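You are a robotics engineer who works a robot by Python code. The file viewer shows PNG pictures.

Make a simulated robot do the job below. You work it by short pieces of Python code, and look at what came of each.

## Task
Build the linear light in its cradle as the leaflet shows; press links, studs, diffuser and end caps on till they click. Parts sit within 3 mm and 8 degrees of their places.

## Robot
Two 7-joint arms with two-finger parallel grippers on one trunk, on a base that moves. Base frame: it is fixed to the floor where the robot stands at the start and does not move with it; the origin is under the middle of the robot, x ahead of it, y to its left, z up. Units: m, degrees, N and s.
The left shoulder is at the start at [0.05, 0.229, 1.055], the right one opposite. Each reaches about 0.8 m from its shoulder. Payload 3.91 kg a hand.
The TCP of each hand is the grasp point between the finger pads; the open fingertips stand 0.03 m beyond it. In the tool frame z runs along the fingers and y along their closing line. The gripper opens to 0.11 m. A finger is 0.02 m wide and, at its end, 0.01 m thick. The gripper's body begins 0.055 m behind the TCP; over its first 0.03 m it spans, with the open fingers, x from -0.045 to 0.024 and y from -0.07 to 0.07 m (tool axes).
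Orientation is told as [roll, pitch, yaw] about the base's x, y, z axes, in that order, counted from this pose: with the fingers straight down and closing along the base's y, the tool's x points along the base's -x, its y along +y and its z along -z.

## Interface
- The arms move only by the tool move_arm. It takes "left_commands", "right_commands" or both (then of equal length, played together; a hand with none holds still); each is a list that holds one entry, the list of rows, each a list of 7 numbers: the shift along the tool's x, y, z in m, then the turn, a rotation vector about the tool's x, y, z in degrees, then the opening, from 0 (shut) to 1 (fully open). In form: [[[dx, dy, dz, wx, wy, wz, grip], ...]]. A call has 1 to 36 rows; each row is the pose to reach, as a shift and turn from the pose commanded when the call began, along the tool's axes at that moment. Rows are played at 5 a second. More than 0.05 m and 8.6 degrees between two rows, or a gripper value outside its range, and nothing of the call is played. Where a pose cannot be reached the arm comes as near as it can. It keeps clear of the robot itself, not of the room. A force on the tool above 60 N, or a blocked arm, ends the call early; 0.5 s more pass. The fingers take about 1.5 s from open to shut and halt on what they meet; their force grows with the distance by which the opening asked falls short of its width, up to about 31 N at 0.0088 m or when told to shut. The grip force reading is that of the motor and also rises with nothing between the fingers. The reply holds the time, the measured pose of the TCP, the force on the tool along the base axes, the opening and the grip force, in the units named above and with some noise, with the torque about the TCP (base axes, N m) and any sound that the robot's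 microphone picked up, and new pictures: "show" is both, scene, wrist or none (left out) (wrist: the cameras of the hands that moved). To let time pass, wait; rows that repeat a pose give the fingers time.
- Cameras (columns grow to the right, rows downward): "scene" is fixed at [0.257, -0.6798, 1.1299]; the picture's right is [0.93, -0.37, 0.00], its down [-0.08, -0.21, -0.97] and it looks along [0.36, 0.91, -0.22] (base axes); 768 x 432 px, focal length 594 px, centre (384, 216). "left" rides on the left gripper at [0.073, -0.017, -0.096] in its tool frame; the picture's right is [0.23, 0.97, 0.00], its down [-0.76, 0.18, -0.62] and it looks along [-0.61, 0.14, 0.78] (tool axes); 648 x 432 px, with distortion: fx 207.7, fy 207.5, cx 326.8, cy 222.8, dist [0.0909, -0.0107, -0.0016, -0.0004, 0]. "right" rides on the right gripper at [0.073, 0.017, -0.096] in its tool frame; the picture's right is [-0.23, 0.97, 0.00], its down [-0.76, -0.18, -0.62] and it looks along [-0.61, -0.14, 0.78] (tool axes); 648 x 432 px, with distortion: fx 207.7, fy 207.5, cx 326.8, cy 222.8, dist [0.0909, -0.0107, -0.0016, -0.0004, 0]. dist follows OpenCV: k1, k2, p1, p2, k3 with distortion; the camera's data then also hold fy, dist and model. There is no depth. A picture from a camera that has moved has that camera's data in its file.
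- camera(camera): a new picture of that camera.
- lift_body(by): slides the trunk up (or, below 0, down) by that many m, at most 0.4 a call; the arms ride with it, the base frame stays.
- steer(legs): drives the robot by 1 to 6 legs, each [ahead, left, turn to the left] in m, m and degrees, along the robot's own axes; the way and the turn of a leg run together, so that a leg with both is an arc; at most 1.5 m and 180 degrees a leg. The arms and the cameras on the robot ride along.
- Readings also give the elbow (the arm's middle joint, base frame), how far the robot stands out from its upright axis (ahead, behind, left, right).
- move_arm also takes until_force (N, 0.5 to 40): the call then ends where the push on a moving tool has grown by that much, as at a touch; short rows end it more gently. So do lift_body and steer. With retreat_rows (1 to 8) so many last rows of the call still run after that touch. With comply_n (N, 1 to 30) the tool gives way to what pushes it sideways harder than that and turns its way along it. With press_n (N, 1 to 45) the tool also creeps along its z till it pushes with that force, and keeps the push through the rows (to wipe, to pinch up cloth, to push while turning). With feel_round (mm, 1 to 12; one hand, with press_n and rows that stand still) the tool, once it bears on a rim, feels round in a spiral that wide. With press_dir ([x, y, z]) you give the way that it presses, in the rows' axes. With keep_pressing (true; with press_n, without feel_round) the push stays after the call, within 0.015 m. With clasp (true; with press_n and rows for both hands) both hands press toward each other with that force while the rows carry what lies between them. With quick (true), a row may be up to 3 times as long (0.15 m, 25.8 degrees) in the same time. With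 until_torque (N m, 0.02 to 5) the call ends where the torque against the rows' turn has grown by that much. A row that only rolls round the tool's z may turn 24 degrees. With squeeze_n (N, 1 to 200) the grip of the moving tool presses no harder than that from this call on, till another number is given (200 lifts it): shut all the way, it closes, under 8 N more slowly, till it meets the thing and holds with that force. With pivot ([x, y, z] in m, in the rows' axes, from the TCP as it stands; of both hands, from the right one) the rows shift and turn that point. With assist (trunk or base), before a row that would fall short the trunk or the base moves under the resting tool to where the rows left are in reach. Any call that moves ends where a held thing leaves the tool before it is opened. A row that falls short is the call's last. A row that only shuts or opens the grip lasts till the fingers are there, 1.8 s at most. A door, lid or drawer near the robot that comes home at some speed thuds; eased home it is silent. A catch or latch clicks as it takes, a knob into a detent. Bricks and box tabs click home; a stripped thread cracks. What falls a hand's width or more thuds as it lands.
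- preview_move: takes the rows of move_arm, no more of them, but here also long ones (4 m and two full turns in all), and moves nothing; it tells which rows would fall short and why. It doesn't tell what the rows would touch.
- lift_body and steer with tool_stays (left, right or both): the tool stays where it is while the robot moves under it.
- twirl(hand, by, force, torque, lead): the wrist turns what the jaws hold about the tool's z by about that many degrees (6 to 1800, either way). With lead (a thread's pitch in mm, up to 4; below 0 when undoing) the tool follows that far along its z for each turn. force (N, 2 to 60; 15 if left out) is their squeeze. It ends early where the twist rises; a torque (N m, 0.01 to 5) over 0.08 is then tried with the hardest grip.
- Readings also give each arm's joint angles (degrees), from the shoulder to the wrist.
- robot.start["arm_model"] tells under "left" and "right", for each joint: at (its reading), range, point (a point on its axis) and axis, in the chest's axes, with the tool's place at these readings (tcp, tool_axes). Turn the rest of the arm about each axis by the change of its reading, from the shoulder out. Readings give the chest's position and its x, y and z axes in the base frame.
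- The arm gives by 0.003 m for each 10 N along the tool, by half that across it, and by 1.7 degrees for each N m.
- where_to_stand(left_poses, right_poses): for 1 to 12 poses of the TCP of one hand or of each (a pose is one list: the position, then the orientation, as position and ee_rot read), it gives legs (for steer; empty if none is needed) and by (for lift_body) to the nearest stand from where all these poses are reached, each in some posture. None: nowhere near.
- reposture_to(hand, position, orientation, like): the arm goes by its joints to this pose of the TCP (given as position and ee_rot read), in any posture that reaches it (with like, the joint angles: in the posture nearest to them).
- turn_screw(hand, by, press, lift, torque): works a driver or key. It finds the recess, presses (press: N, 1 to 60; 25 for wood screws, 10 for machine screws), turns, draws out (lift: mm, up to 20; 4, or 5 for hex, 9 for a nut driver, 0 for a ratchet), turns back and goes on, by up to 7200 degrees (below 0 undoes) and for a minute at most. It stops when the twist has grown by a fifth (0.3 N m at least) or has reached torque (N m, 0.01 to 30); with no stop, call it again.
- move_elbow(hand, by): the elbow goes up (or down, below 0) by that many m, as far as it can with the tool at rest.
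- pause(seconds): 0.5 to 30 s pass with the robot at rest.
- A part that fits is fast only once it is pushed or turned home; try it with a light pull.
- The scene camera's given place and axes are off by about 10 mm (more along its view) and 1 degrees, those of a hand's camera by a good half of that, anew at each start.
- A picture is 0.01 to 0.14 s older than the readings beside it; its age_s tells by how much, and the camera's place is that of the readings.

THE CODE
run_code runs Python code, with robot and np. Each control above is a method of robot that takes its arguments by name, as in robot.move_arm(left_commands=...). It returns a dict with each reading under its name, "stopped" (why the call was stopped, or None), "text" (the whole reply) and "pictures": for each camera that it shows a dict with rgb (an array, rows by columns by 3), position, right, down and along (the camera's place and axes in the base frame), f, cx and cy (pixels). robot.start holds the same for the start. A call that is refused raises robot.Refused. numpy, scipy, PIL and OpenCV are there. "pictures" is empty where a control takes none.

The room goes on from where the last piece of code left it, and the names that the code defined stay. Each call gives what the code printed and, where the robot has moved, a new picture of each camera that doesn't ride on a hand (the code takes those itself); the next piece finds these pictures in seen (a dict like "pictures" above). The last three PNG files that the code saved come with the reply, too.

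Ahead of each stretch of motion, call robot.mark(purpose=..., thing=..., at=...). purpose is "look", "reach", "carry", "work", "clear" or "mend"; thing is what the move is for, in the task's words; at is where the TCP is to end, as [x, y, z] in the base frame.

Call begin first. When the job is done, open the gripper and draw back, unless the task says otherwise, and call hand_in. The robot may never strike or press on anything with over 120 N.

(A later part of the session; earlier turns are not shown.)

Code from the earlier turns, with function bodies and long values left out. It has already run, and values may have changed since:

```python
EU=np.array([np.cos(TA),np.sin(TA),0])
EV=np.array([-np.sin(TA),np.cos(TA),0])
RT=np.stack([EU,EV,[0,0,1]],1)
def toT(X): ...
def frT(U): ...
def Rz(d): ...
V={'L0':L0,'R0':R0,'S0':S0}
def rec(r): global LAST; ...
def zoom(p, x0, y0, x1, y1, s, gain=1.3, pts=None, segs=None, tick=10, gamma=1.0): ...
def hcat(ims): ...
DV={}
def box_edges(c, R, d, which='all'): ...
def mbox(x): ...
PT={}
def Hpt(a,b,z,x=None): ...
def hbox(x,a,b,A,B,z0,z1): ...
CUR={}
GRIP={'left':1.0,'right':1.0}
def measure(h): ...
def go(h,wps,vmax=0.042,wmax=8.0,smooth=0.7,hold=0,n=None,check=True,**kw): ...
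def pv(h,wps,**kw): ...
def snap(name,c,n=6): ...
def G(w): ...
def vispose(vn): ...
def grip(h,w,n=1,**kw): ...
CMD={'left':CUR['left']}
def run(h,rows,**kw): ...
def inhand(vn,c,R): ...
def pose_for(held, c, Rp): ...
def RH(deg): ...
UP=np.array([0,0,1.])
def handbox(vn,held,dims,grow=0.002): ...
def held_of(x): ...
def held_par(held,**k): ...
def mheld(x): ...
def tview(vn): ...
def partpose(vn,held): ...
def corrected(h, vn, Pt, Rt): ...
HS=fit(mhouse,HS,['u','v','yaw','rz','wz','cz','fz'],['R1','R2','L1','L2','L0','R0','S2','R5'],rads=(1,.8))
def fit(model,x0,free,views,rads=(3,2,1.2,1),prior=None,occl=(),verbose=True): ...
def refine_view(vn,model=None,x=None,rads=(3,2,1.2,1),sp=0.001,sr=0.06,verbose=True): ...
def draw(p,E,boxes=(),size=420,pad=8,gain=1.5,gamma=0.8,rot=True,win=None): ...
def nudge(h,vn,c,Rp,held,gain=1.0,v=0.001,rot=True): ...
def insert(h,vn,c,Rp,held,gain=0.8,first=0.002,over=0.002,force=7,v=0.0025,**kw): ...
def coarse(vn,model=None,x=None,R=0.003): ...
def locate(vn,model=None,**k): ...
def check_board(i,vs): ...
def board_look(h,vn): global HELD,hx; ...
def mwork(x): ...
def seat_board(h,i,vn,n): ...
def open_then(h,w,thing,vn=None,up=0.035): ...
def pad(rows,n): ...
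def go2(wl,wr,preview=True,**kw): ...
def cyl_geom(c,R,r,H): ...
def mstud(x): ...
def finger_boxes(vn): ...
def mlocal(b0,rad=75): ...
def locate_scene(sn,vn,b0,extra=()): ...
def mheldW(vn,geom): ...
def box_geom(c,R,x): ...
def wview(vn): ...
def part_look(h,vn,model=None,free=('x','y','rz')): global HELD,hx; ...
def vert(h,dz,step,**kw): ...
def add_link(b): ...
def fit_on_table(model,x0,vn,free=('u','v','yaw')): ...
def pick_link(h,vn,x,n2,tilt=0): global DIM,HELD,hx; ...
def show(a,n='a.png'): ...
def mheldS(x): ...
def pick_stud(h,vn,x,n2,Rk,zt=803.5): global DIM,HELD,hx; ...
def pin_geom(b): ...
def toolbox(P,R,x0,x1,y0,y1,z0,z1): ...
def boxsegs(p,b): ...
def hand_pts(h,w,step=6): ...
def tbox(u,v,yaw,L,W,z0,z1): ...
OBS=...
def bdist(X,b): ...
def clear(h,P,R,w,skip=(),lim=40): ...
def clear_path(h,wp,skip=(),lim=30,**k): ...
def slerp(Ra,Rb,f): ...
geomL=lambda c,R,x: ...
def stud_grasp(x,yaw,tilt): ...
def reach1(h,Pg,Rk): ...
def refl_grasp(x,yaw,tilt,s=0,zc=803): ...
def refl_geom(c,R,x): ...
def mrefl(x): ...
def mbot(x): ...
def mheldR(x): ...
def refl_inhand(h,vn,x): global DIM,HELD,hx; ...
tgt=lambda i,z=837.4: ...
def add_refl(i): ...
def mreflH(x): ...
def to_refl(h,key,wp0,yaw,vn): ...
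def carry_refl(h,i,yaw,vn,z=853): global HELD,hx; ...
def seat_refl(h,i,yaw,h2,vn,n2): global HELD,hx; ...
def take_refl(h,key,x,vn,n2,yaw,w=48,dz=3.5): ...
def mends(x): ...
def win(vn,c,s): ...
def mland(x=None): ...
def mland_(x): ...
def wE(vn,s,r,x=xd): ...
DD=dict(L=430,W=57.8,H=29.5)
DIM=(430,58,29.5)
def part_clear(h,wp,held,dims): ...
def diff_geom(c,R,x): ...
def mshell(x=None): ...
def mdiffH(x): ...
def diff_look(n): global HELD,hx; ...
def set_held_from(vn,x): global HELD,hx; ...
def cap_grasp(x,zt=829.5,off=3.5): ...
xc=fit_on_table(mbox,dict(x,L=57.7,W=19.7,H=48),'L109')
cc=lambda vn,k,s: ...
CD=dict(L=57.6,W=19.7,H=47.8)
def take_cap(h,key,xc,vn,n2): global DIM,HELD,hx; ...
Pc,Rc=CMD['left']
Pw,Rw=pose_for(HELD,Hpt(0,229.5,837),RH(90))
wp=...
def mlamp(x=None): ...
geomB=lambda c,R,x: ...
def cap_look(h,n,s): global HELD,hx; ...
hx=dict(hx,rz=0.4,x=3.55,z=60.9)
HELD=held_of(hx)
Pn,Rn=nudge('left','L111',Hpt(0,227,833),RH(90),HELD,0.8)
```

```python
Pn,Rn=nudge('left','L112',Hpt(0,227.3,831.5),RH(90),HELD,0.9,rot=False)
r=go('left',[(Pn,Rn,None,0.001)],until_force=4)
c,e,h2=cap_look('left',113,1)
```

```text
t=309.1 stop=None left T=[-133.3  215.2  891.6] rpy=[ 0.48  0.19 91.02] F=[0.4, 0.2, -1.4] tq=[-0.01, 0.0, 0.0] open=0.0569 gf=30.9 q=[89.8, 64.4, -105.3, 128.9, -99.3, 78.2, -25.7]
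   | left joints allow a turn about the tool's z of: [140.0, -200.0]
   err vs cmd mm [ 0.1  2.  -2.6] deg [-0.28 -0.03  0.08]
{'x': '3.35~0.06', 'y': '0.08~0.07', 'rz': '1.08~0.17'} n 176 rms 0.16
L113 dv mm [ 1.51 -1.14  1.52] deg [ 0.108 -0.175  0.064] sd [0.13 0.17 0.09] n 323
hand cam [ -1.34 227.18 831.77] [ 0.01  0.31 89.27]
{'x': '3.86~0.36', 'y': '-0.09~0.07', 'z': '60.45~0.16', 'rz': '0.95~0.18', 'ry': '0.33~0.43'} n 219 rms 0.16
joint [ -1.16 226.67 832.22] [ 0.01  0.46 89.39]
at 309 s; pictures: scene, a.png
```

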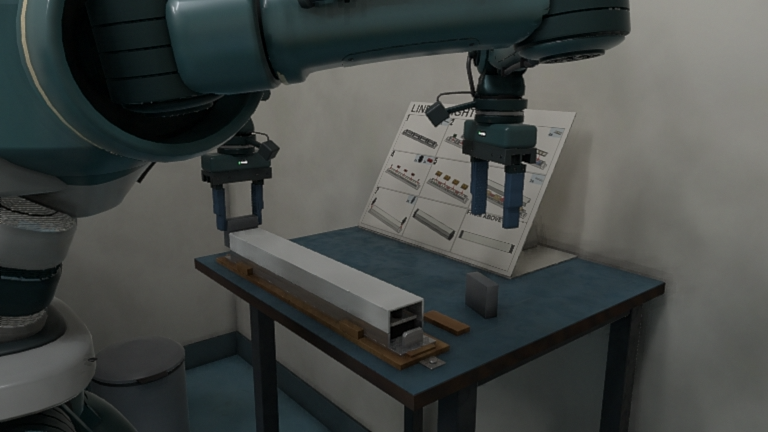

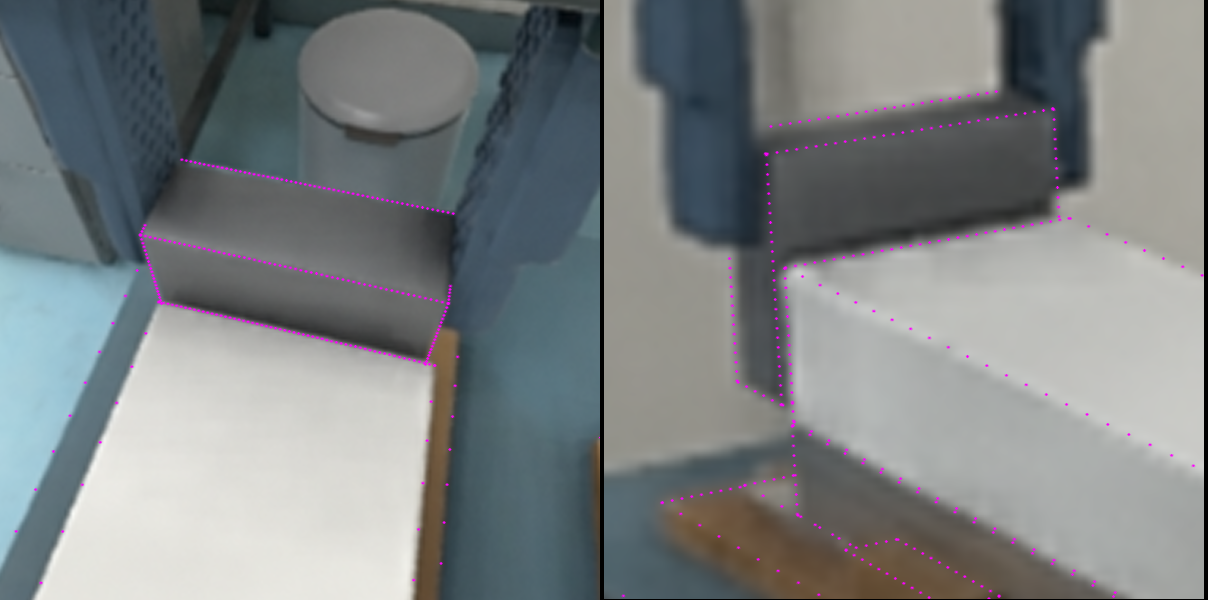

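```python
robot.mark(purpose='work',thing='end cap',at=list(CMD['left'][0]-UP*0.02))
r=insert('left','L113',Hpt(0,227.1,811.5),RH(90),HELD,0.75,first=0.001,over=0.003,force=8,v=0.003) if False else None
Pn,Rn=nudge('left','L113',Hpt(0,227.1,811.5),RH(90),HELD,0.75,rot=False); mid=Pn.copy(); mid[2]=CMD['left'][0][2]-0.001
r=go('left',[(mid,Rn,None,0.0008),(Pn-UP*0.003,Rn,None,0.0025)],smooth=0.3,until_force=8)
c,e,h2=cap_look('left',114,1)
```

```text
t=310.8 stop=stopped in row 6 (left hand): the force on the tool changed by as much as was asked; the commanded pose now lies on the row's line, as far along as the tool got left T=[-131.8  214.6  889.7] rpy=[ 0.39  0.15 91.04] F=[0.3, 0.3, 0.1] tq=[0.02, 0.02, 0.01] open=0.0569 gf=31.4 q=[89.4, 64.1, -105.2, 128.4, -99.6, 78.0, -25.8]
   | left joints allow a turn about the tool's z of: [140.0, -200.0]
   | stopped in row 6 (left hand): the force on the tool changed by as much as was asked; the commanded pose now lies on the row's line, as far along as the tool got
   err vs cmd mm [ 0.5  1.4 18.8] deg [-0.24 -0.12  0.1 ]
{'x': '3.78~0.05', 'y': '-0.04~0.06', 'rz': '0.13~0.15'} n 171 rms 0.13
L114 dv mm [1.58 0.29 0.69] deg [ 0.078 -0.16   0.087] sd [0.13 0.17 0.09] n 326
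hand cam [  0.69 226.7  829.45] [-0.06  0.28 90.22]
{'x': '5.31~0.28', 'y': '-0.06~0.06', 'z': '60.88~0.13', 'rz': '-0.04~0.14', 'ry': '2.29~0.32'} n 205 rms 0.12
joint [  0.71 225.17 829.47] [-0.06  2.38 90.4 ]
at 311 s; pictures: scene, a.png
```

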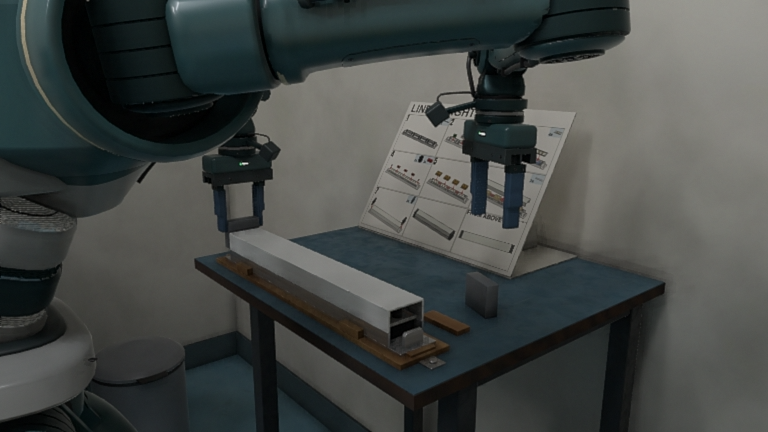

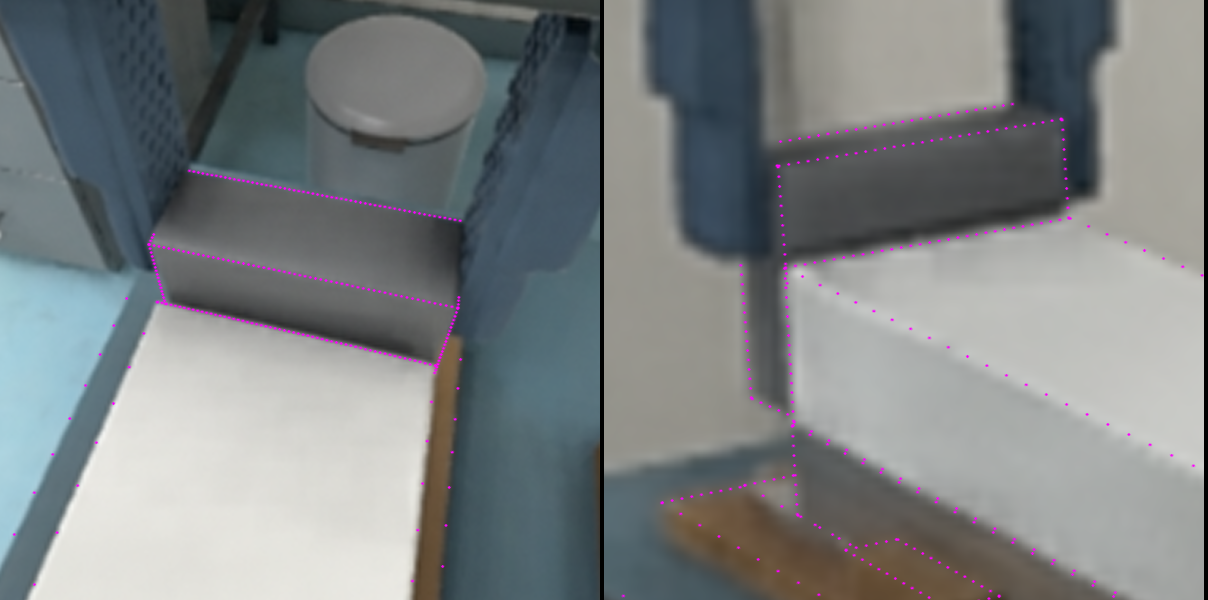

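```python
robot.mark(purpose='work',thing='end cap',at=list(CMD['left'][0]-UP*0.018))
r=run('left',[[0,0,0,0,0,0,GRIP['left']]]*3,press_n=12,feel_round=2.5)
print(r['text'][-500:])
c,e,h2=cap_look('left',115,1)
```

```text
t=316.0 stop=stopped in row 3 (left hand): it sank and bears again, or is held from two sides; the commanded pose is now the measured one left T=[-132.5  216.4  871.8] rpy=[ 0.46  0.06 90.98] F=[-0.8, -3.9, 0.0] tq=[0.22, -0.02, -0.03] open=0.0569 gf=30.9 q=[86.6, 63.9, -105.8, 127.5, -102.4, 76.3, -25.9]
   | left_mean force: [-0.38, 0.04, 6.39]
   | right_mean force: [0.07, 0.11, -0.09]
   | left joints allow a turn about the tool's z of: [140.0, -200.0]
   | the left tool went since the first touch: [-0.0018, 0.0016, -0.0176]
   | heard: snap
   | stopped in row 3 (left hand): it sank and bears again, or is held from two sides; the commanded pose is now the measured one
   err vs cmd mm [ -0.7   1.8 -17.9] deg [ 0.09  0.07 -0.07]
the tool's z of: [140.0, -200.0]
the left tool went since the first touch: [-0.0018, 0.0016, -0.0176]
trunk travel left (down, up): [-0.373, 0.13]
robot x, y, heading: [0.1473, 0.0062, 19.1]
stands out: [0.541, 0.295, 0.563, 0.489]
chest position: [0.1493, 0.0093, 1.1534]
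chest axes: [[0.9451, 0.3267, 0.0003], [-0.3267, 0.9451, 0.0003], [-0.0001, -0.0004, 1.0]]
heard: snap
stopped in row 3 (left hand): it sank and bears again, or is held from two sides; the commanded pose is now the measured one
{'x': '3.72~0.03', 'y': '0.13~0.08', 'rz': '0.33~0.11'} n 158 rms 0.16
L115 dv mm [ 1.35 -2.11  0.72] deg [ 0.239 -0.316  0.215] sd [0.12 0.16 0.08] n 304
hand cam [ -0.55 227.35 811.97] [-0.11  0.04 90.1 ]
{'x': '3.59~0.42', 'y': '-1.30~0.21', 'z': '61.53~0.21', 'rz': '0.25~0.11', 'ry': '0.52~0.37'} n 169 rms 0.13
joint [  0.88 227.5  811.34] [-0.11  0.37 90.18]
at 316 s; pictures: scene, a.png
```

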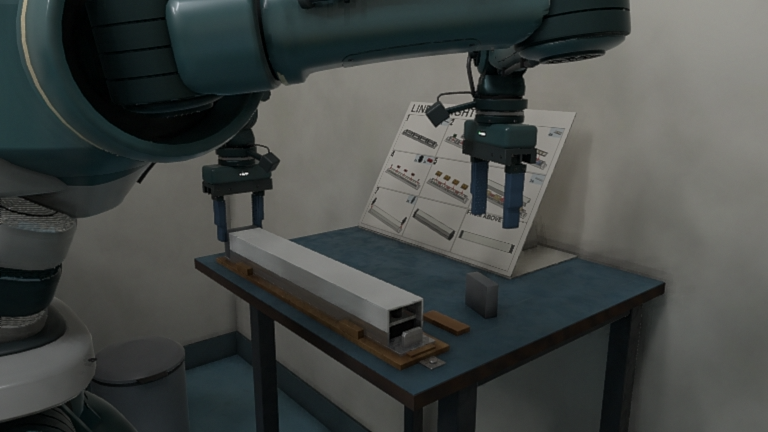

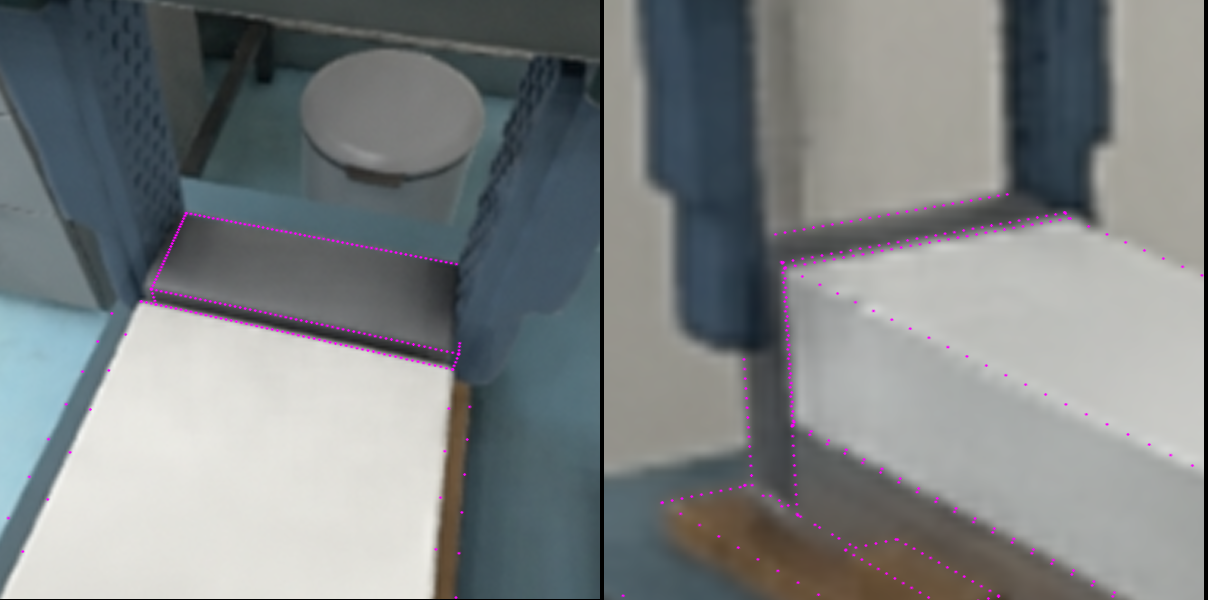

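```python
r=vert('left',0.002,0.0005,until_force=1.5)
c,e,h2=cap_look('left',116,1)
x=dict(PT['cap2'],u=37.2,v=-204.2,yaw=-107.1,z0=800,**CD); Pg,Rk=cap_grasp(x)
print(toT(CMD['right'][0]),toT(measure('right')[0]))
```

```text
t=317.3 stop=stopped in row 4 (left hand): the force on the tool changed by as much as was asked; the commanded pose now lies on the row's line, as far along as the tool got left T=[-132.7  216.3  871.6] rpy=[ 0.41  0.03 90.92] F=[-0.2, -0.3, -0.4] tq=[0.06, -0.03, 0.01] open=0.0569 gf=31.2 q=[86.5, 63.9, -105.8, 127.7, -102.7, 76.3, -25.6]
   | left joints allow a turn about the tool's z of: [140.0, -200.0]
   | stopped in row 4 (left hand): the force on the tool changed by as much as was asked; the commanded pose now lies on the row's line, as far along as the tool got
   err vs cmd mm [-0.1 -0.1 -2.2] deg [ 0.03 -0.05 -0.06]
{'x': '3.72~0.03', 'y': '0.09~0.07', 'rz': '0.33~0.11'} n 157 rms 0.15
L116 dv mm [ 1.55 -1.96  0.89] deg [ 0.25  -0.336  0.204] sd [0.11 0.16 0.08] n 304
hand cam [ -0.4  227.37 811.91] [-0.25  0.03 90.1 ]
{'x': '3.75~0.43', 'y': '-1.34~0.22', 'z': '61.43~0.21', 'rz': '0.28~0.11', 'ry': '0.60~0.38'} n 169 rms 0.13
joint [  1.03 227.35 811.37] [-0.25  0.45 90.16]
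[  37. -222.  965.] [  37.7068 -218.7202  965.2569]
at 317 s; pictures: scene, a.png
```

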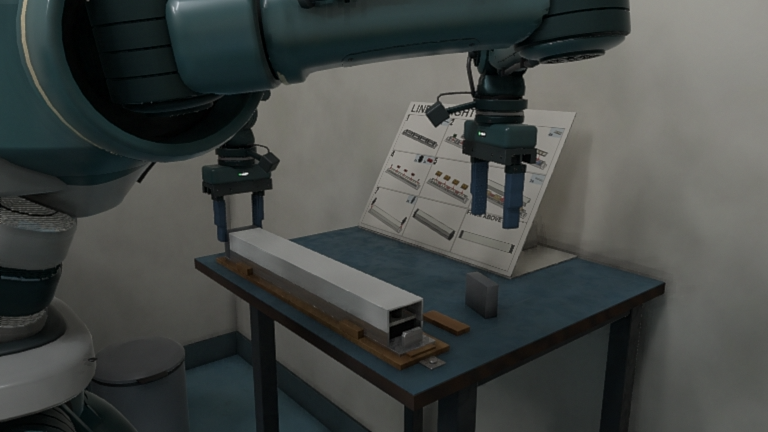

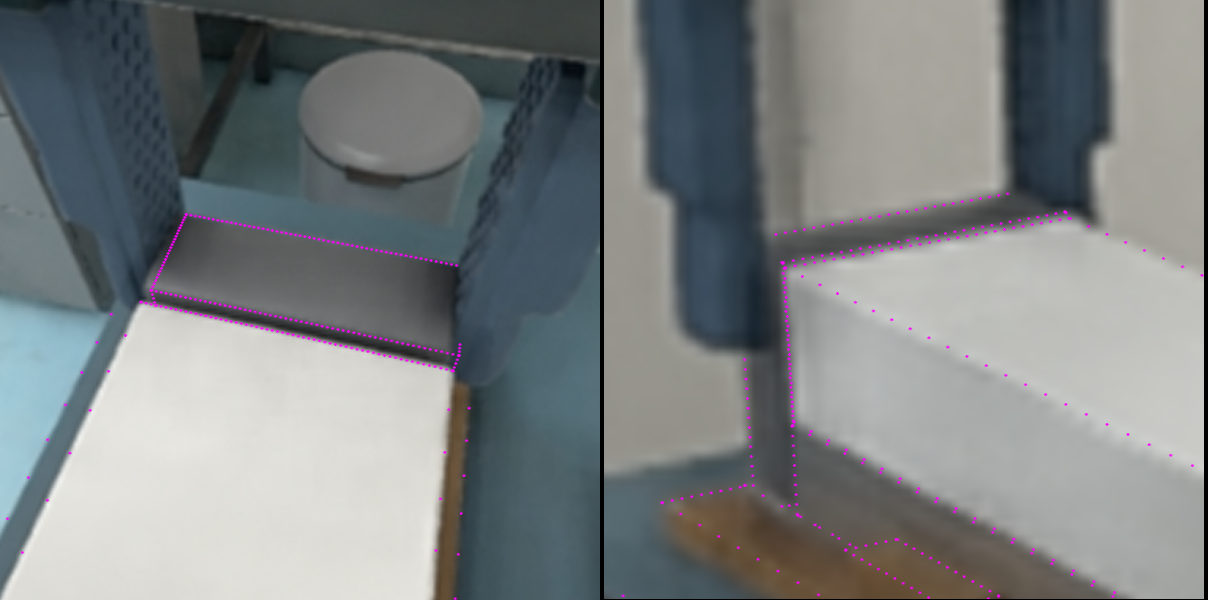

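```python
wl=open_then('left',70,'end cap','L116',up=0.04); print(LAST['left_wrist_force'])
Pc,Rc=CMD['left']; wl+=[(frT([-115,255,985]),Rc,None)]
wr=[(Pg+UP*0.045,Rk,G(70),0.02),(Pg+UP*0.028,Rk,None,0.006)]
print(clear_path('right',wr+[(Pg,Rk,None)],skip=('table',)))
robot.mark(purpose='reach',thing='end cap',at=list(Pg))
r=go2(wl,wr); snap('R117','right'); snap('S117','scene'); snap('L117','left')
xc=fit_on_table(mbox,x,'R117')
show(hcat([draw('R117',*mbox(xc)),np.clip(V['L117']['rgb'][::-1,::-1]*1.3,0,255).astype(np.uint8)]))
```

```text
t=317.8 stop=None left T=[-132.2  216.7  871.9] rpy=[ 0.59  0.38 90.9 ] F=[0.1, -0.4, -0.3] tq=[0.02, 0.04, -0.03] open=0.0698 gf=0.1 q=[86.5, 64.1, -105.7, 127.4, -102.1, 76.1, -26.2]
   | left_mean force: [-0.09, -0.01, -0.45]
   | right_mean force: [0.11, -0.11, 0.06]
   | left joints allow a turn about the tool's z of: [140.0, -200.0]
   err vs cmd mm [-0.6  2.1 -0.9] deg [-0.55  0.55 -0.28]
[0.1, -0.4, -0.3]
{'cap2': 6.2}
8 every row is in reach
t=319.9 stop=None left T=[-116.4  257.5  984.8] rpy=[ 0.71  0.5  90.95] F=[0.6, 0.6, -0.4] tq=[0.01, -0.01, -0.02] open=0.0698 gf=0.0 q=[98.3, 71.0, -94.7, 125.3, -85.2, 91.1, -37.0]
   | left joints allow a turn about the tool's z of: [130.0, -210.0]
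   | right joints allow a turn about the tool's z of: [280.0, -60.0]
   err [-1.4  2.5 -0.2]
t=319.9 stop=None right T=[  39.8 -202.3  888.4] rpy=[  0.02   0.3  -17.59] F=[0.3, -0.8, 0.0] tq=[-0.03, 0.01, -0.02] open=0.07 gf=0.0 q=[90.8, 37.9, -104.7, 91.2, -89.4, 75.9, -107.3]
   | left joints allow a turn about the tool's z of: [130.0, -210.0]
   | right joints allow a turn about the tool's z of: [280.0, -60.0]
   err [-0.8  2.9  0.9]
{'u': '36.75~0.11', 'v': '-204.20~0.05', 'yaw': '-106.93~0.15', 'z0': '798.89~0.22'} n 218 rms 0.14
at 320 s; pictures: scene, a.png
```

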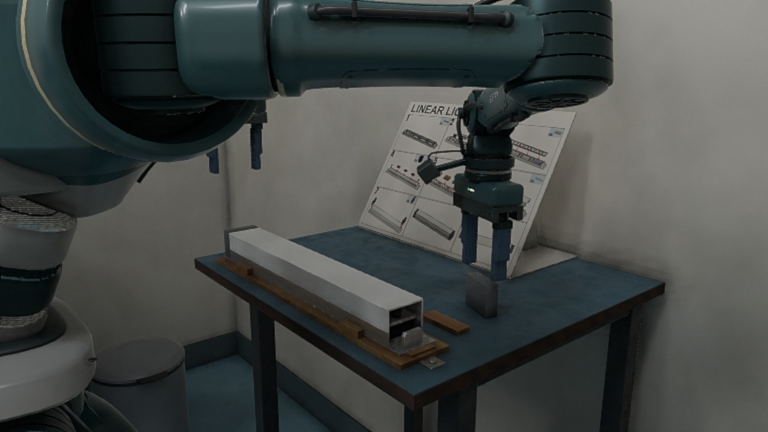

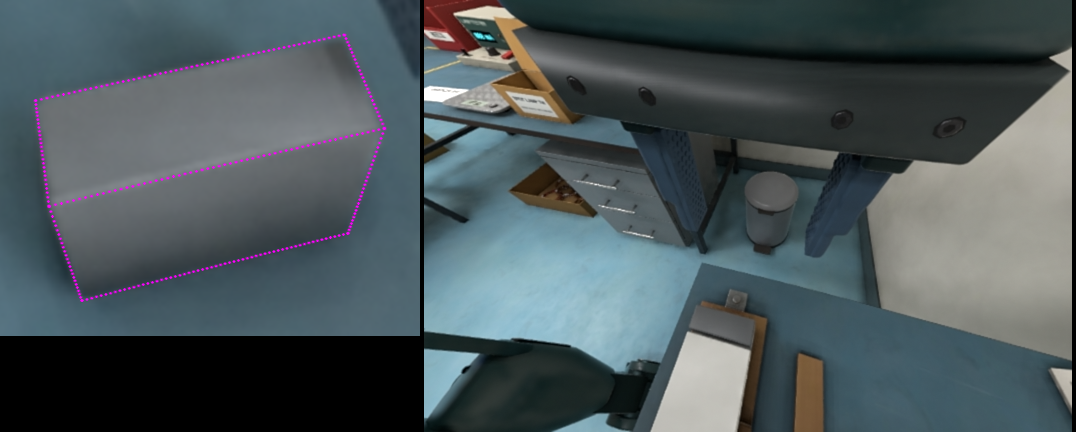

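```python
x2=take_cap('right','cap2',xc,'R117','R118')
Pw,Rw=pose_for(HELD,Hpt(0,-229,837),RH(-90)); Pc,Rc=CMD['right']
wp=[(Pc+UP*0.02,Rc,None,0.015),(np.r_[(0.8*Pc+0.2*Pw-EV*0.008)[:2],Pw[2]+0.02],slerp(Rc,Rw,.15),None),(Pw+UP*0.035-EV*0.014+EU*0.01,Rw,None),(Pw+UP*0.02-EV*0.004,Rw,None,0.015),(Pw,Rw,None,0.005)]
r=pv('right',wp+[(Pw-UP*0.027,Rw,None)]); cl=part_clear('right',wp,HELD,DIM); print(cl,clear_path('right',wp)); assert 'every row' in r['text'] and cl['lamp']>3.5
robot.mark(purpose='carry',thing='end cap',at=list(Pw-UP*0.025))
go('right',wp)
c,e,h2=cap_look('right',119,-1)
```

```text
t=321.4 stop=None right T=[  39.9 -204.8  859.3] rpy=[ -0.24  -0.07 -16.4 ] F=[0.1, 0.2, -0.1] tq=[0.01, 0.02, -0.02] open=0.068 gf=0.0 q=[87.9, 37.3, -105.8, 89.9, -91.9, 73.1, -108.3]
   | right joints allow a turn about the tool's z of: [280.0, -60.0]
   err vs cmd mm [-0.9  3.   0.4] deg [-0.09  0.26  0.04]
t=322.4 stop=None right T=[  40.  -205.3  859.2] rpy=[ -0.23  -0.12 -16.41] F=[0.0, -0.2, 0.3] tq=[0.02, 0.0, 0.02] open=0.0569 gf=30.5 q=[87.9, 37.4, -105.8, 89.9, -91.9, 73.1, -108.3]
   | left_mean force: [-0.18, -0.23, 0.19]
   | right_mean force: [-0.09, 0.01, -0.02]
   | right joints allow a turn about the tool's z of: [280.0, -60.0]
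   err vs cmd mm [-0.8  2.5  0.3] deg [-0.09  0.21  0.02]
{'u': '36.31~0.08', 'v': '-204.81~0.05', 'yaw': '-106.88~0.16', 'z0': '799.25~0.14'} n 225 rms 0.15
{'x': 3.61, 'y': 0.19, 'z': 60.29, 'rx': -0.15, 'ry': 0.08, 'rz': 0.52}
18 every row is in reach
{'table': 5.0, 'lamp': 4.0} {'lamp': 11.1}
t=326.3 stop=None right T=[-124.2 -246.4  897.8] rpy=[ -0.22  -0.09 -88.72] F=[0.4, -0.7, 0.0] tq=[-0.03, 0.02, 0.0] open=0.0569 gf=30.9 q=[92.3, 60.8, -107.9, 131.0, -99.5, 77.6, -18.1]
   | right joints allow a turn about the tool's z of: [190.0, -150.0]
   err vs cmd mm [0.9 2.4 0.5] deg [-0.01  0.07  0.01]
{'x': '3.99~0.03', 'y': '0.22~0.06', 'rz': '0.64~0.12'} n 185 rms 0.12
R119 dv mm [ 0.31 -1.89  0.75] deg [0.302 0.221 0.345] sd [0.13 0.2  0.12] n 280
hand cam [   1.71 -227.64  838.22] [ -0.25   0.3  -89.83]
{'x': '3.12~0.21', 'y': '-0.01~0.06', 'z': '60.38~0.08', 'rz': '0.66~0.11', 'ry': '-1.07~0.32'} n 283 rms 0.14
joint [   1.5  -228.51  838.13] [ -0.25  -0.85 -89.84]
at 326 s; pictures: scene, a.png
```

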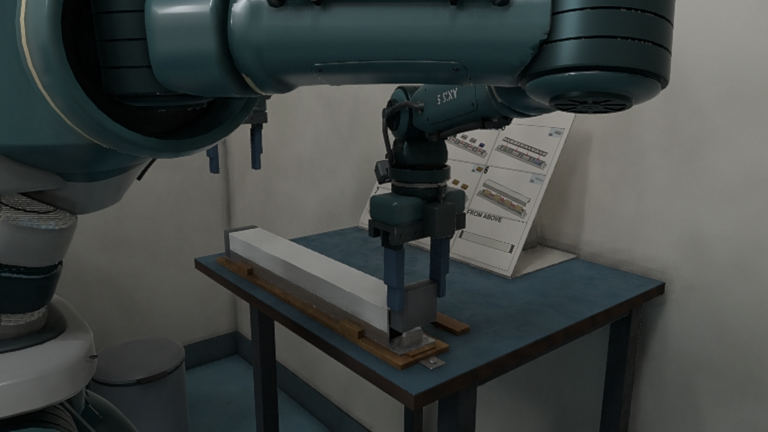

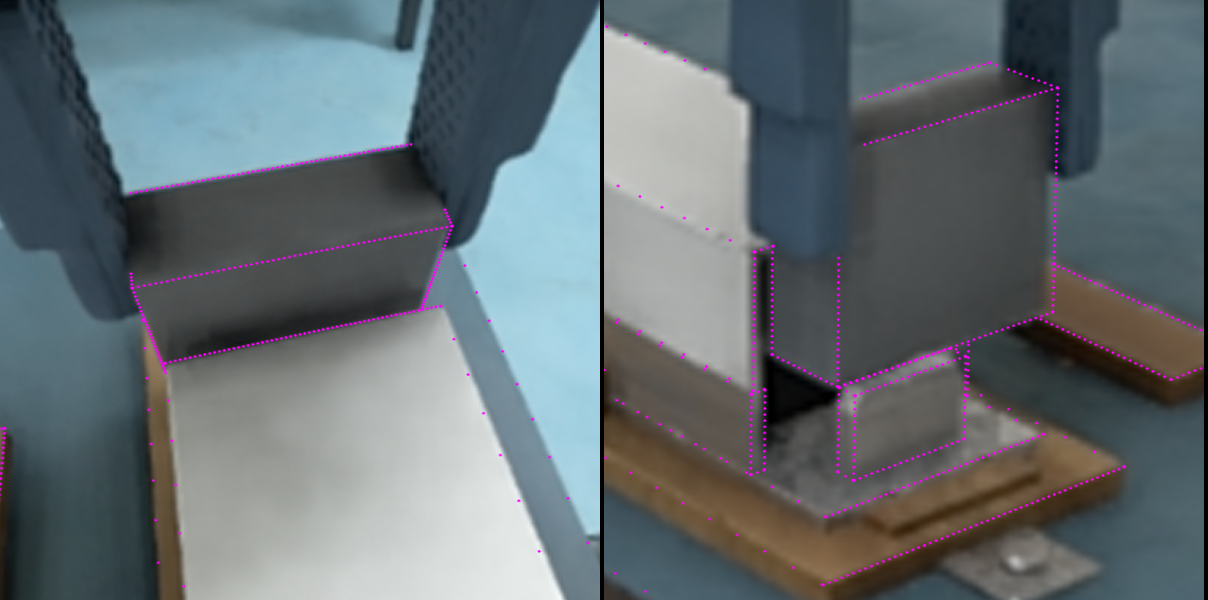

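```python
def mlamp_only(x=None):
    E,B=mlamp(); n=len(mland()[0]); return E[n:],B
for sn in ('S108','S117','S119'):
    if sn=='S119': V[sn]['occl']=finger_boxes('R119')+V['R119']['occl']
    if sn=='S108': V[sn]['occl']=finger_boxes('L108')
    d=[]
    for m in (mland,mlamp_only):
        DV[sn]=np.zeros(6); refine_view(sn,m,rads=(1.5,1,.8),sp=0.001,sr=0.005,verbose=False); d.append(DV[sn][:3]@RT*1e3)
    print(sn,d[0].round(2),d[1].round(2),'lamp shift',(d[0]-d[1]).round(2))
V['S119']['occl']=finger_boxes('R119')
for m in (mland,mlamp_only):
    coarse('R119',m); refine_view('R119',m,rads=(2,1.2,1),sp=0.0015,sr=0.04); print(partpose('R119',HELD))
lb=hbox(HS,0,0,59,433,800,860.5)
h2=fit(mheldW('R119',geomB),hx,['x','y','z','rz','ry'],[wview('R119'),'S119'],rads=(1.5,1,.8),occl=[lb],prior=dict(ry=.3)); print(partpose('R119',held_of(h2)))
```

```text
S108 [0.07 0.36 0.15] [0.67 0.56 0.35] lamp shift [-0.6 -0.2 -0.2]
S117 [-0.13  0.18  0.27] [ 0.79 -0.57  0.23] lamp shift [-0.92  0.75  0.04]
S119 [-0.07  0.21  0.22] [ 1.15  0.09 -0.04] lamp shift [-1.22  0.12  0.26]
R119 dv mm [-0.21 -0.41  0.01] deg [-0.012 -0.012  0.005] sd [0.13 0.13 0.1 ] n 277
(array([   1.4098, -226.8925,  837.7937]), array([ -0.0218,  -0.018 , -90.1676]))
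R119 dv mm [ 0.13 -2.04 -0.64] deg [-0.     0.001  0.014] sd [0.1  0.13 0.15] n 79
(array([   1.7073, -228.5049,  837.1317]), array([ -0.0343,  -0.0056, -90.1594]))
{'x': '4.25~0.17', 'y': '-0.21~0.07', 'z': '59.57~0.08', 'rz': '0.62~0.12', 'ry': '-0.34~0.24'} n 286 rms 0.15
(array([   1.2758, -228.2458,  837.8547]), array([ -0.0343,  -0.4282, -90.1287]))
at 326 s; pictures: none, as the robot has not moved
```

```python
def cap_look(h,n,s):
    global hx,HELD
    vn=h[0].upper()+str(n); sn=f'S{n}'; snap(vn,h); snap(sn,'scene')
    V[vn]['occl']=[handbox(vn,HELD,DIM,0.003)]; coarse(vn,mlamp_only); refine_view(vn,mlamp_only,rads=(2,1.2,1),sp=0.0015,sr=0.04)
    c,e=partpose(vn,HELD); print('hand cam',c.round(2),e.round(2))
    V[sn]['occl']=finger_boxes(vn)+V[vn]['occl']; DV[sn]=np.zeros(6); refine_view(sn,mlamp_only,rads=(1.5,1,.8),sp=0.001,sr=0.005,verbose=False); V[sn]['occl']=finger_boxes(vn)
    h2=fit(mheldW(vn,geomB),hx,['x','y','z','rz'],[wview(vn),sn],rads=(1.5,1,.8),occl=[lb]); c2,e2=partpose(vn,held_of(h2)); print('joint',c2.round(2),e2.round(2))
    E,B=mheldW(vn,geomB)(h2); E2,B2=mlamp_only()
    show(hcat([draw(wview(vn),E+E2,B+B2,win=win(vn,Hpt(0,s*222,860),95),size=600),draw(sn,E+E2,B+B2,win=win(sn,Hpt(0,s*227,845),32 if s>0 else 50),size=600)]))
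    return c,e,h2
hx=dict(hx,x=4.15,y=0.05,z=59.9); HELD=held_of(hx)
Pn,Rn=nudge('right','R119',Hpt(0,-227.2,832),RH(-90),HELD,0.8,rot=False)
r=go('right',[(Pn,Rn,None,0.002)],until_force=4)
c,e,h2=cap_look('right',120,-1)
```

```text
t=327.5 stop=None right T=[-124.1 -246.7  890.8] rpy=[ -0.25  -0.18 -89.09] F=[-0.5, 0.6, -0.2] tq=[0.04, 0.03, 0.04] open=0.0569 gf=31.4 q=[91.4, 60.6, -108.3, 130.7, -100.6, 76.9, -17.5]
   | right joints allow a turn about the tool's z of: [190.0, -150.0]
   err vs cmd mm [ 2.3  1.2 -1. ] deg [-0.1   0.09 -0.37]
R120 dv mm [ 1.05 -1.71  0.05] deg [-0.004 -0.002 -0.013] sd [0.1  0.13 0.14] n 80
hand cam [   1.34 -228.65  830.96] [ -0.07  -0.04 -90.5 ]
{'x': '4.86~0.06', 'y': '-0.33~0.07', 'z': '59.12~0.08', 'rz': '0.52~0.12'} n 274 rms 0.11
joint [   0.96 -227.94  831.74] [ -0.07  -0.04 -90.37]
at 328 s; pictures: scene, a.png
```

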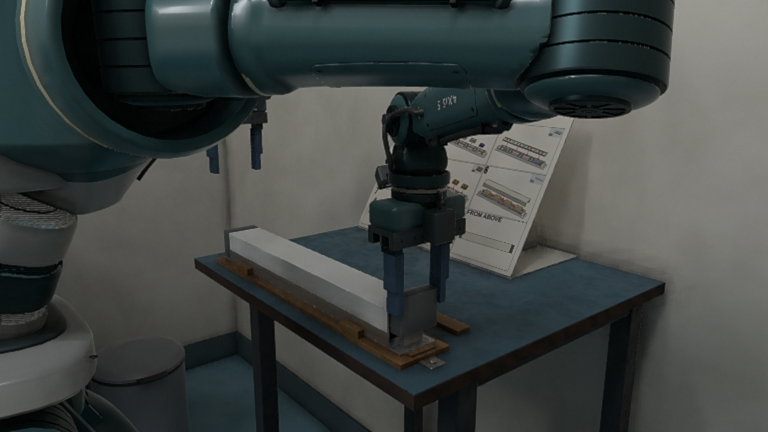

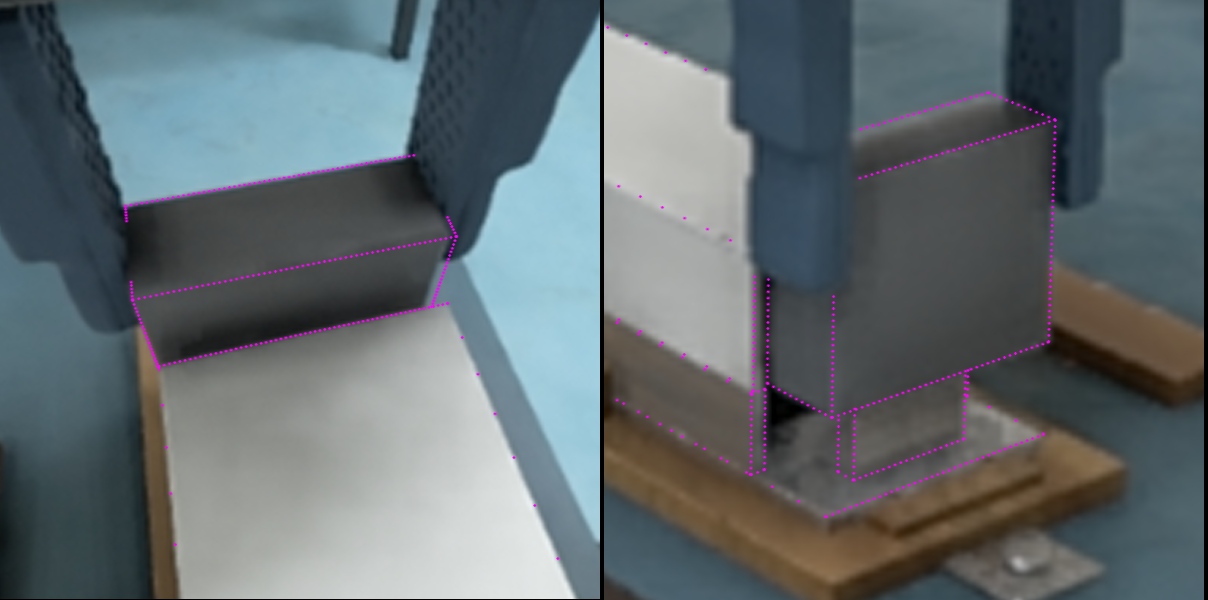

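```python
hx=dict(hx,x=4.5,y=-0.1,z=59.5,rz=0.55); HELD=held_of(hx)
robot.mark(purpose='work',thing='end cap',at=list(CMD['right'][0]-UP*0.02))
Pn,Rn=nudge('right','R120',Hpt(0,-227.1,811.5),RH(-90),HELD,0.75,rot=False); mid=Pn.copy(); mid[2]=CMD['right'][0][2]-0.0003
r=go('right',[(mid,Rn,None,0.0007),(Pn-UP*0.003,Rn,None,0.0025)],smooth=0.3,until_force=7)
c,e,h2=cap_look('right',121,-1)
```

```text
t=330.6 stop=stopped in row 13 (right hand): the force on the tool changed by as much as was asked; the commanded pose now lies on the row's line, as far along as the tool got right T=[-126.3 -245.7  872.9] rpy=[ -0.17  -0.09 -89.1 ] F=[0.0, 0.2, 1.0] tq=[0.03, -0.02, -0.01] open=0.0569 gf=30.6 q=[91.0, 59.8, -111.4, 130.2, -103.0, 74.3, -16.6]
   | right joints allow a turn about the tool's z of: [190.0, -150.0]
   | stopped in row 13 (right hand): the force on the tool changed by as much as was asked; the commanded pose now lies on the row's line, as far along as the tool got
   err vs cmd mm [0.9 1.3 4. ] deg [-0.01  0.02 -0.37]
R121 dv mm [ 1.34  0.02 -0.6 ] deg [ 0.002 -0.002  0.005] sd [0.46 1.43 0.1 ] n 18
hand cam [  -0.36 -224.96  813.38] [  0.     0.04 -90.39]
{'x': '4.15~0.04', 'y': '0.25~0.09', 'z': '60.13~0.05', 'rz': '0.51~0.11'} n 227 rms 0.13
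joint [  -0.02 -225.3   812.75] [  0.     0.04 -90.35]
at 331 s; pictures: scene, a.png
```

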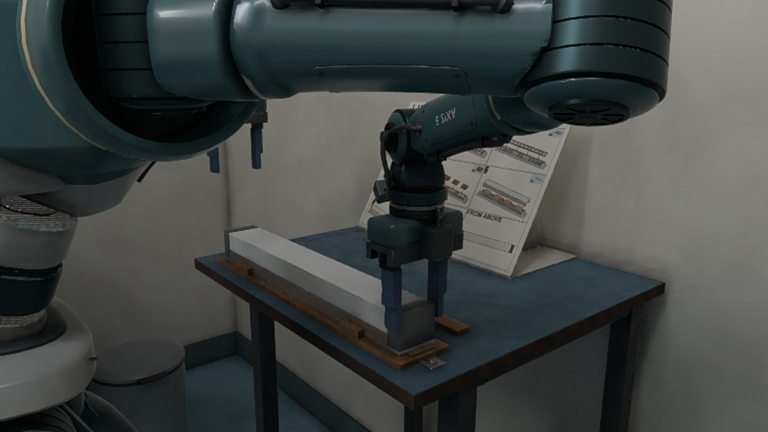

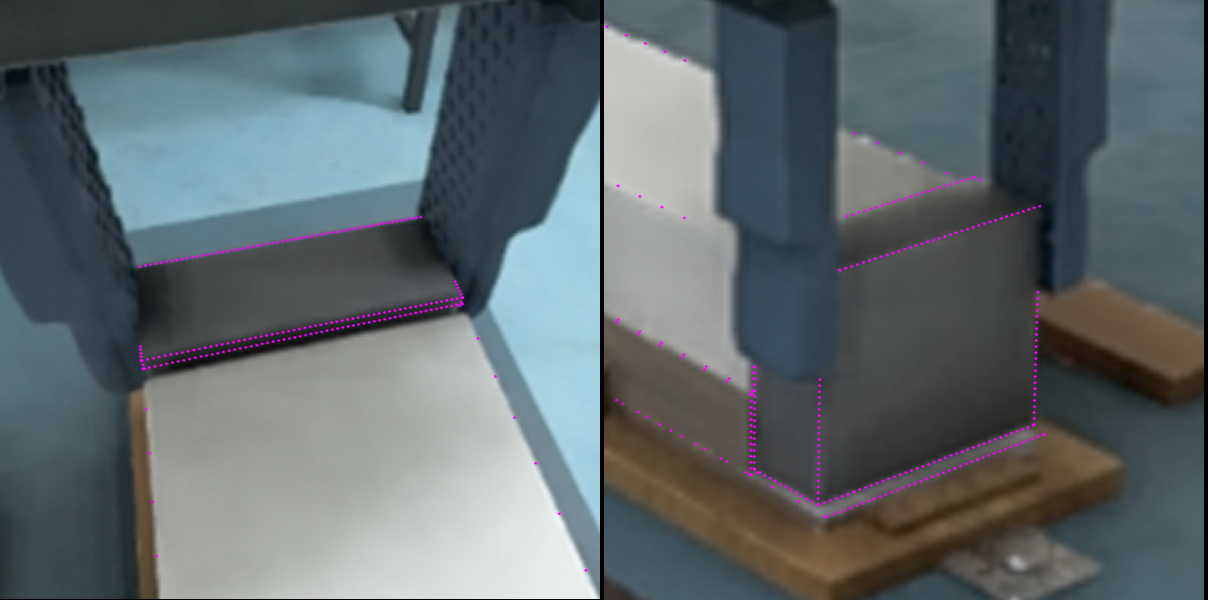

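```python
r=vert('right',-0.007,0.001,until_force=15)
snap('S122','scene'); show(hcat([zoom(V['S121'],370,290,460,370,6,tick=0,gain=1.8),zoom(V['S122'],370,290,460,370,6,tick=0,gain=1.8)]))
```

```text
t=332.7 stop=stopped in row 7 (right hand): the force on the tool changed by as much as was asked; the commanded pose now lies on the row's line, as far along as the tool got right T=[-126.5 -245.2  871.5] rpy=[ -0.19  -0.22 -89.14] F=[-0.7, 0.0, -0.3] tq=[0.03, -0.03, -0.04] open=0.0569 gf=30.8 q=[90.7, 59.6, -111.3, 130.1, -103.2, 74.3, -16.4]
   | right joints allow a turn about the tool's z of: [190.0, -150.0]
   | heard: snap
   | stopped in row 7 (right hand): the force on the tool changed by as much as was asked; the commanded pose now lies on the row's line, as far along as the tool got
   err vs cmd mm [-0.1  0.5  5.5] deg [-0.13  0.03 -0.04]
at 333 s; pictures: scene, a.png
```

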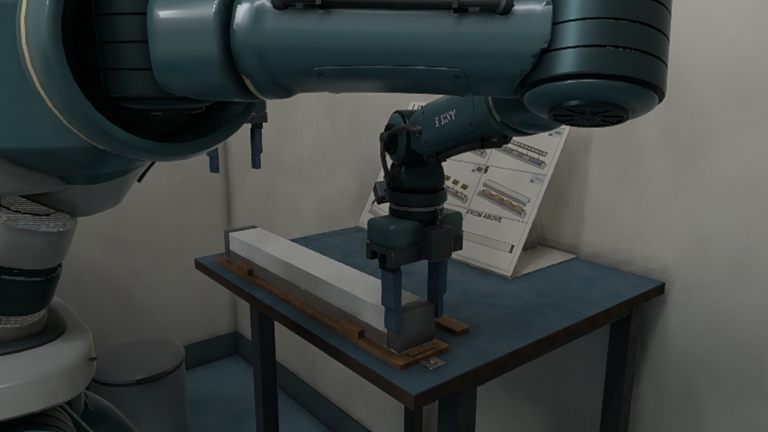

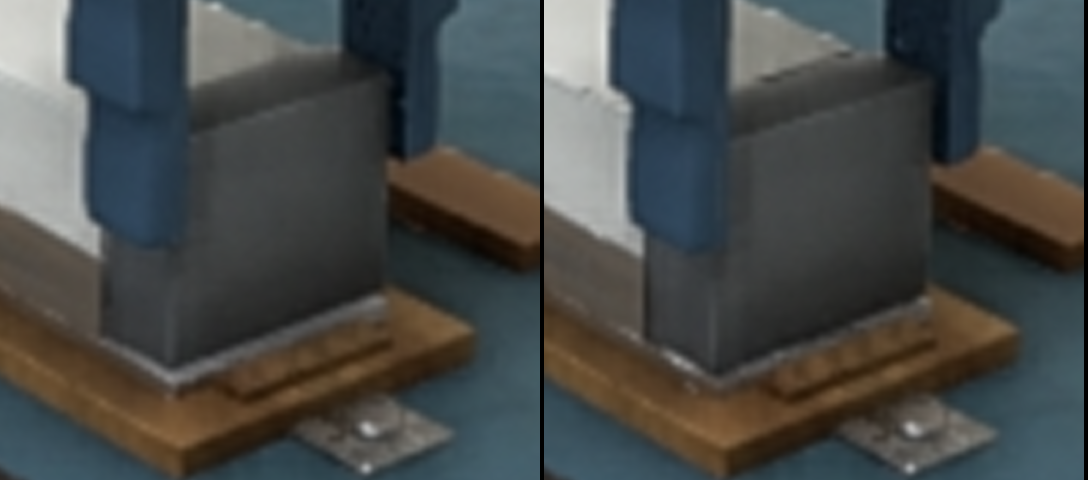

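```python
z0=toT(CUR['right'][0])[2]
r=vert('right',0.002,0.0005,until_force=1.5)
assert r['stopped'] and toT(CUR['right'][0])[2]-z0<1.0
wp=open_then('right',72,'end cap',None,up=0.04); print(LAST['right_wrist_force'])
Pc,Rc=CMD['right']; Pe=frT([-110,-275,985]); wp+=[(Pe,Rc,None)]
r=pv('right',wp); assert 'every row' in r['text']
robot.mark(purpose='clear',thing='end cap',at=list(Pe))
go('right',wp)
snap('S123','scene'); snap('R123','right'); snap('L123','left')
show(zoom(V['S123'],200,205,470,385,4.5,tick=0,gain=1.7))
show(hcat([np.clip(V['L123']['rgb'][::-1,::-1]*1.2,0,255).astype(np.uint8),np.clip(V['R123']['rgb'][::-1,::-1]*1.2,0,255).astype(np.uint8)]),'b.png')
```

```text
t=333.8 stop=stopped in row 3 (right hand): the force on the tool changed by as much as was asked; the commanded pose now lies on the row's line, as far along as the tool got right T=[-126.5 -245.2  871.5] rpy=[ -0.18  -0.22 -89.14] F=[0.0, 0.7, -1.1] tq=[0.02, 0.0, -0.04] open=0.0569 gf=30.8 q=[90.6, 59.6, -111.2, 130.1, -103.2, 74.3, -16.4]
   | right joints allow a turn about the tool's z of: [190.0, -150.0]
   | stopped in row 3 (right hand): the force on the tool changed by as much as was asked; the commanded pose now lies on the row's line, as far along as the tool got
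   err vs cmd mm [-0.1 -0.  -2. ] deg [ 0.   -0.01 -0.  ]
t=334.3 stop=None right T=[-126.5 -245.2  871.6] rpy=[ -0.18  -0.23 -89.14] F=[-0.5, 0.4, -0.2] tq=[0.0, -0.04, -0.03] open=0.0718 gf=0.1 q=[90.6, 59.6, -111.2, 130.1, -103.2, 74.3, -16.4]
   | left_mean force: [0.03, 0.06, -0.22]
   | right_mean force: [-0.19, -0.23, -0.16]
   | right joints allow a turn about the tool's z of: [190.0, -150.0]
   err vs cmd mm [0.1 0.  0.1] deg [-0.   -0.01 -0.  ]
[-0.5, 0.4, -0.2]
6 every row is in reach
t=336.0 stop=None right T=[-109.6 -275.8  984.8] rpy=[ -0.18  -0.16 -89.23] F=[0.4, -0.3, 0.4] tq=[-0.02, 0.01, 0.01] open=0.0718 gf=0.2 q=[103.2, 66.8, -100.2, 129.6, -84.6, 88.5, -26.4]
   | right joints allow a turn about the tool's z of: [200.0, -140.0]
   err vs cmd mm [ 0.4 -0.8 -0.2] deg [ 0.07 -0.   -0.09]
at 336 s; pictures: scene, a.png, b.png
```

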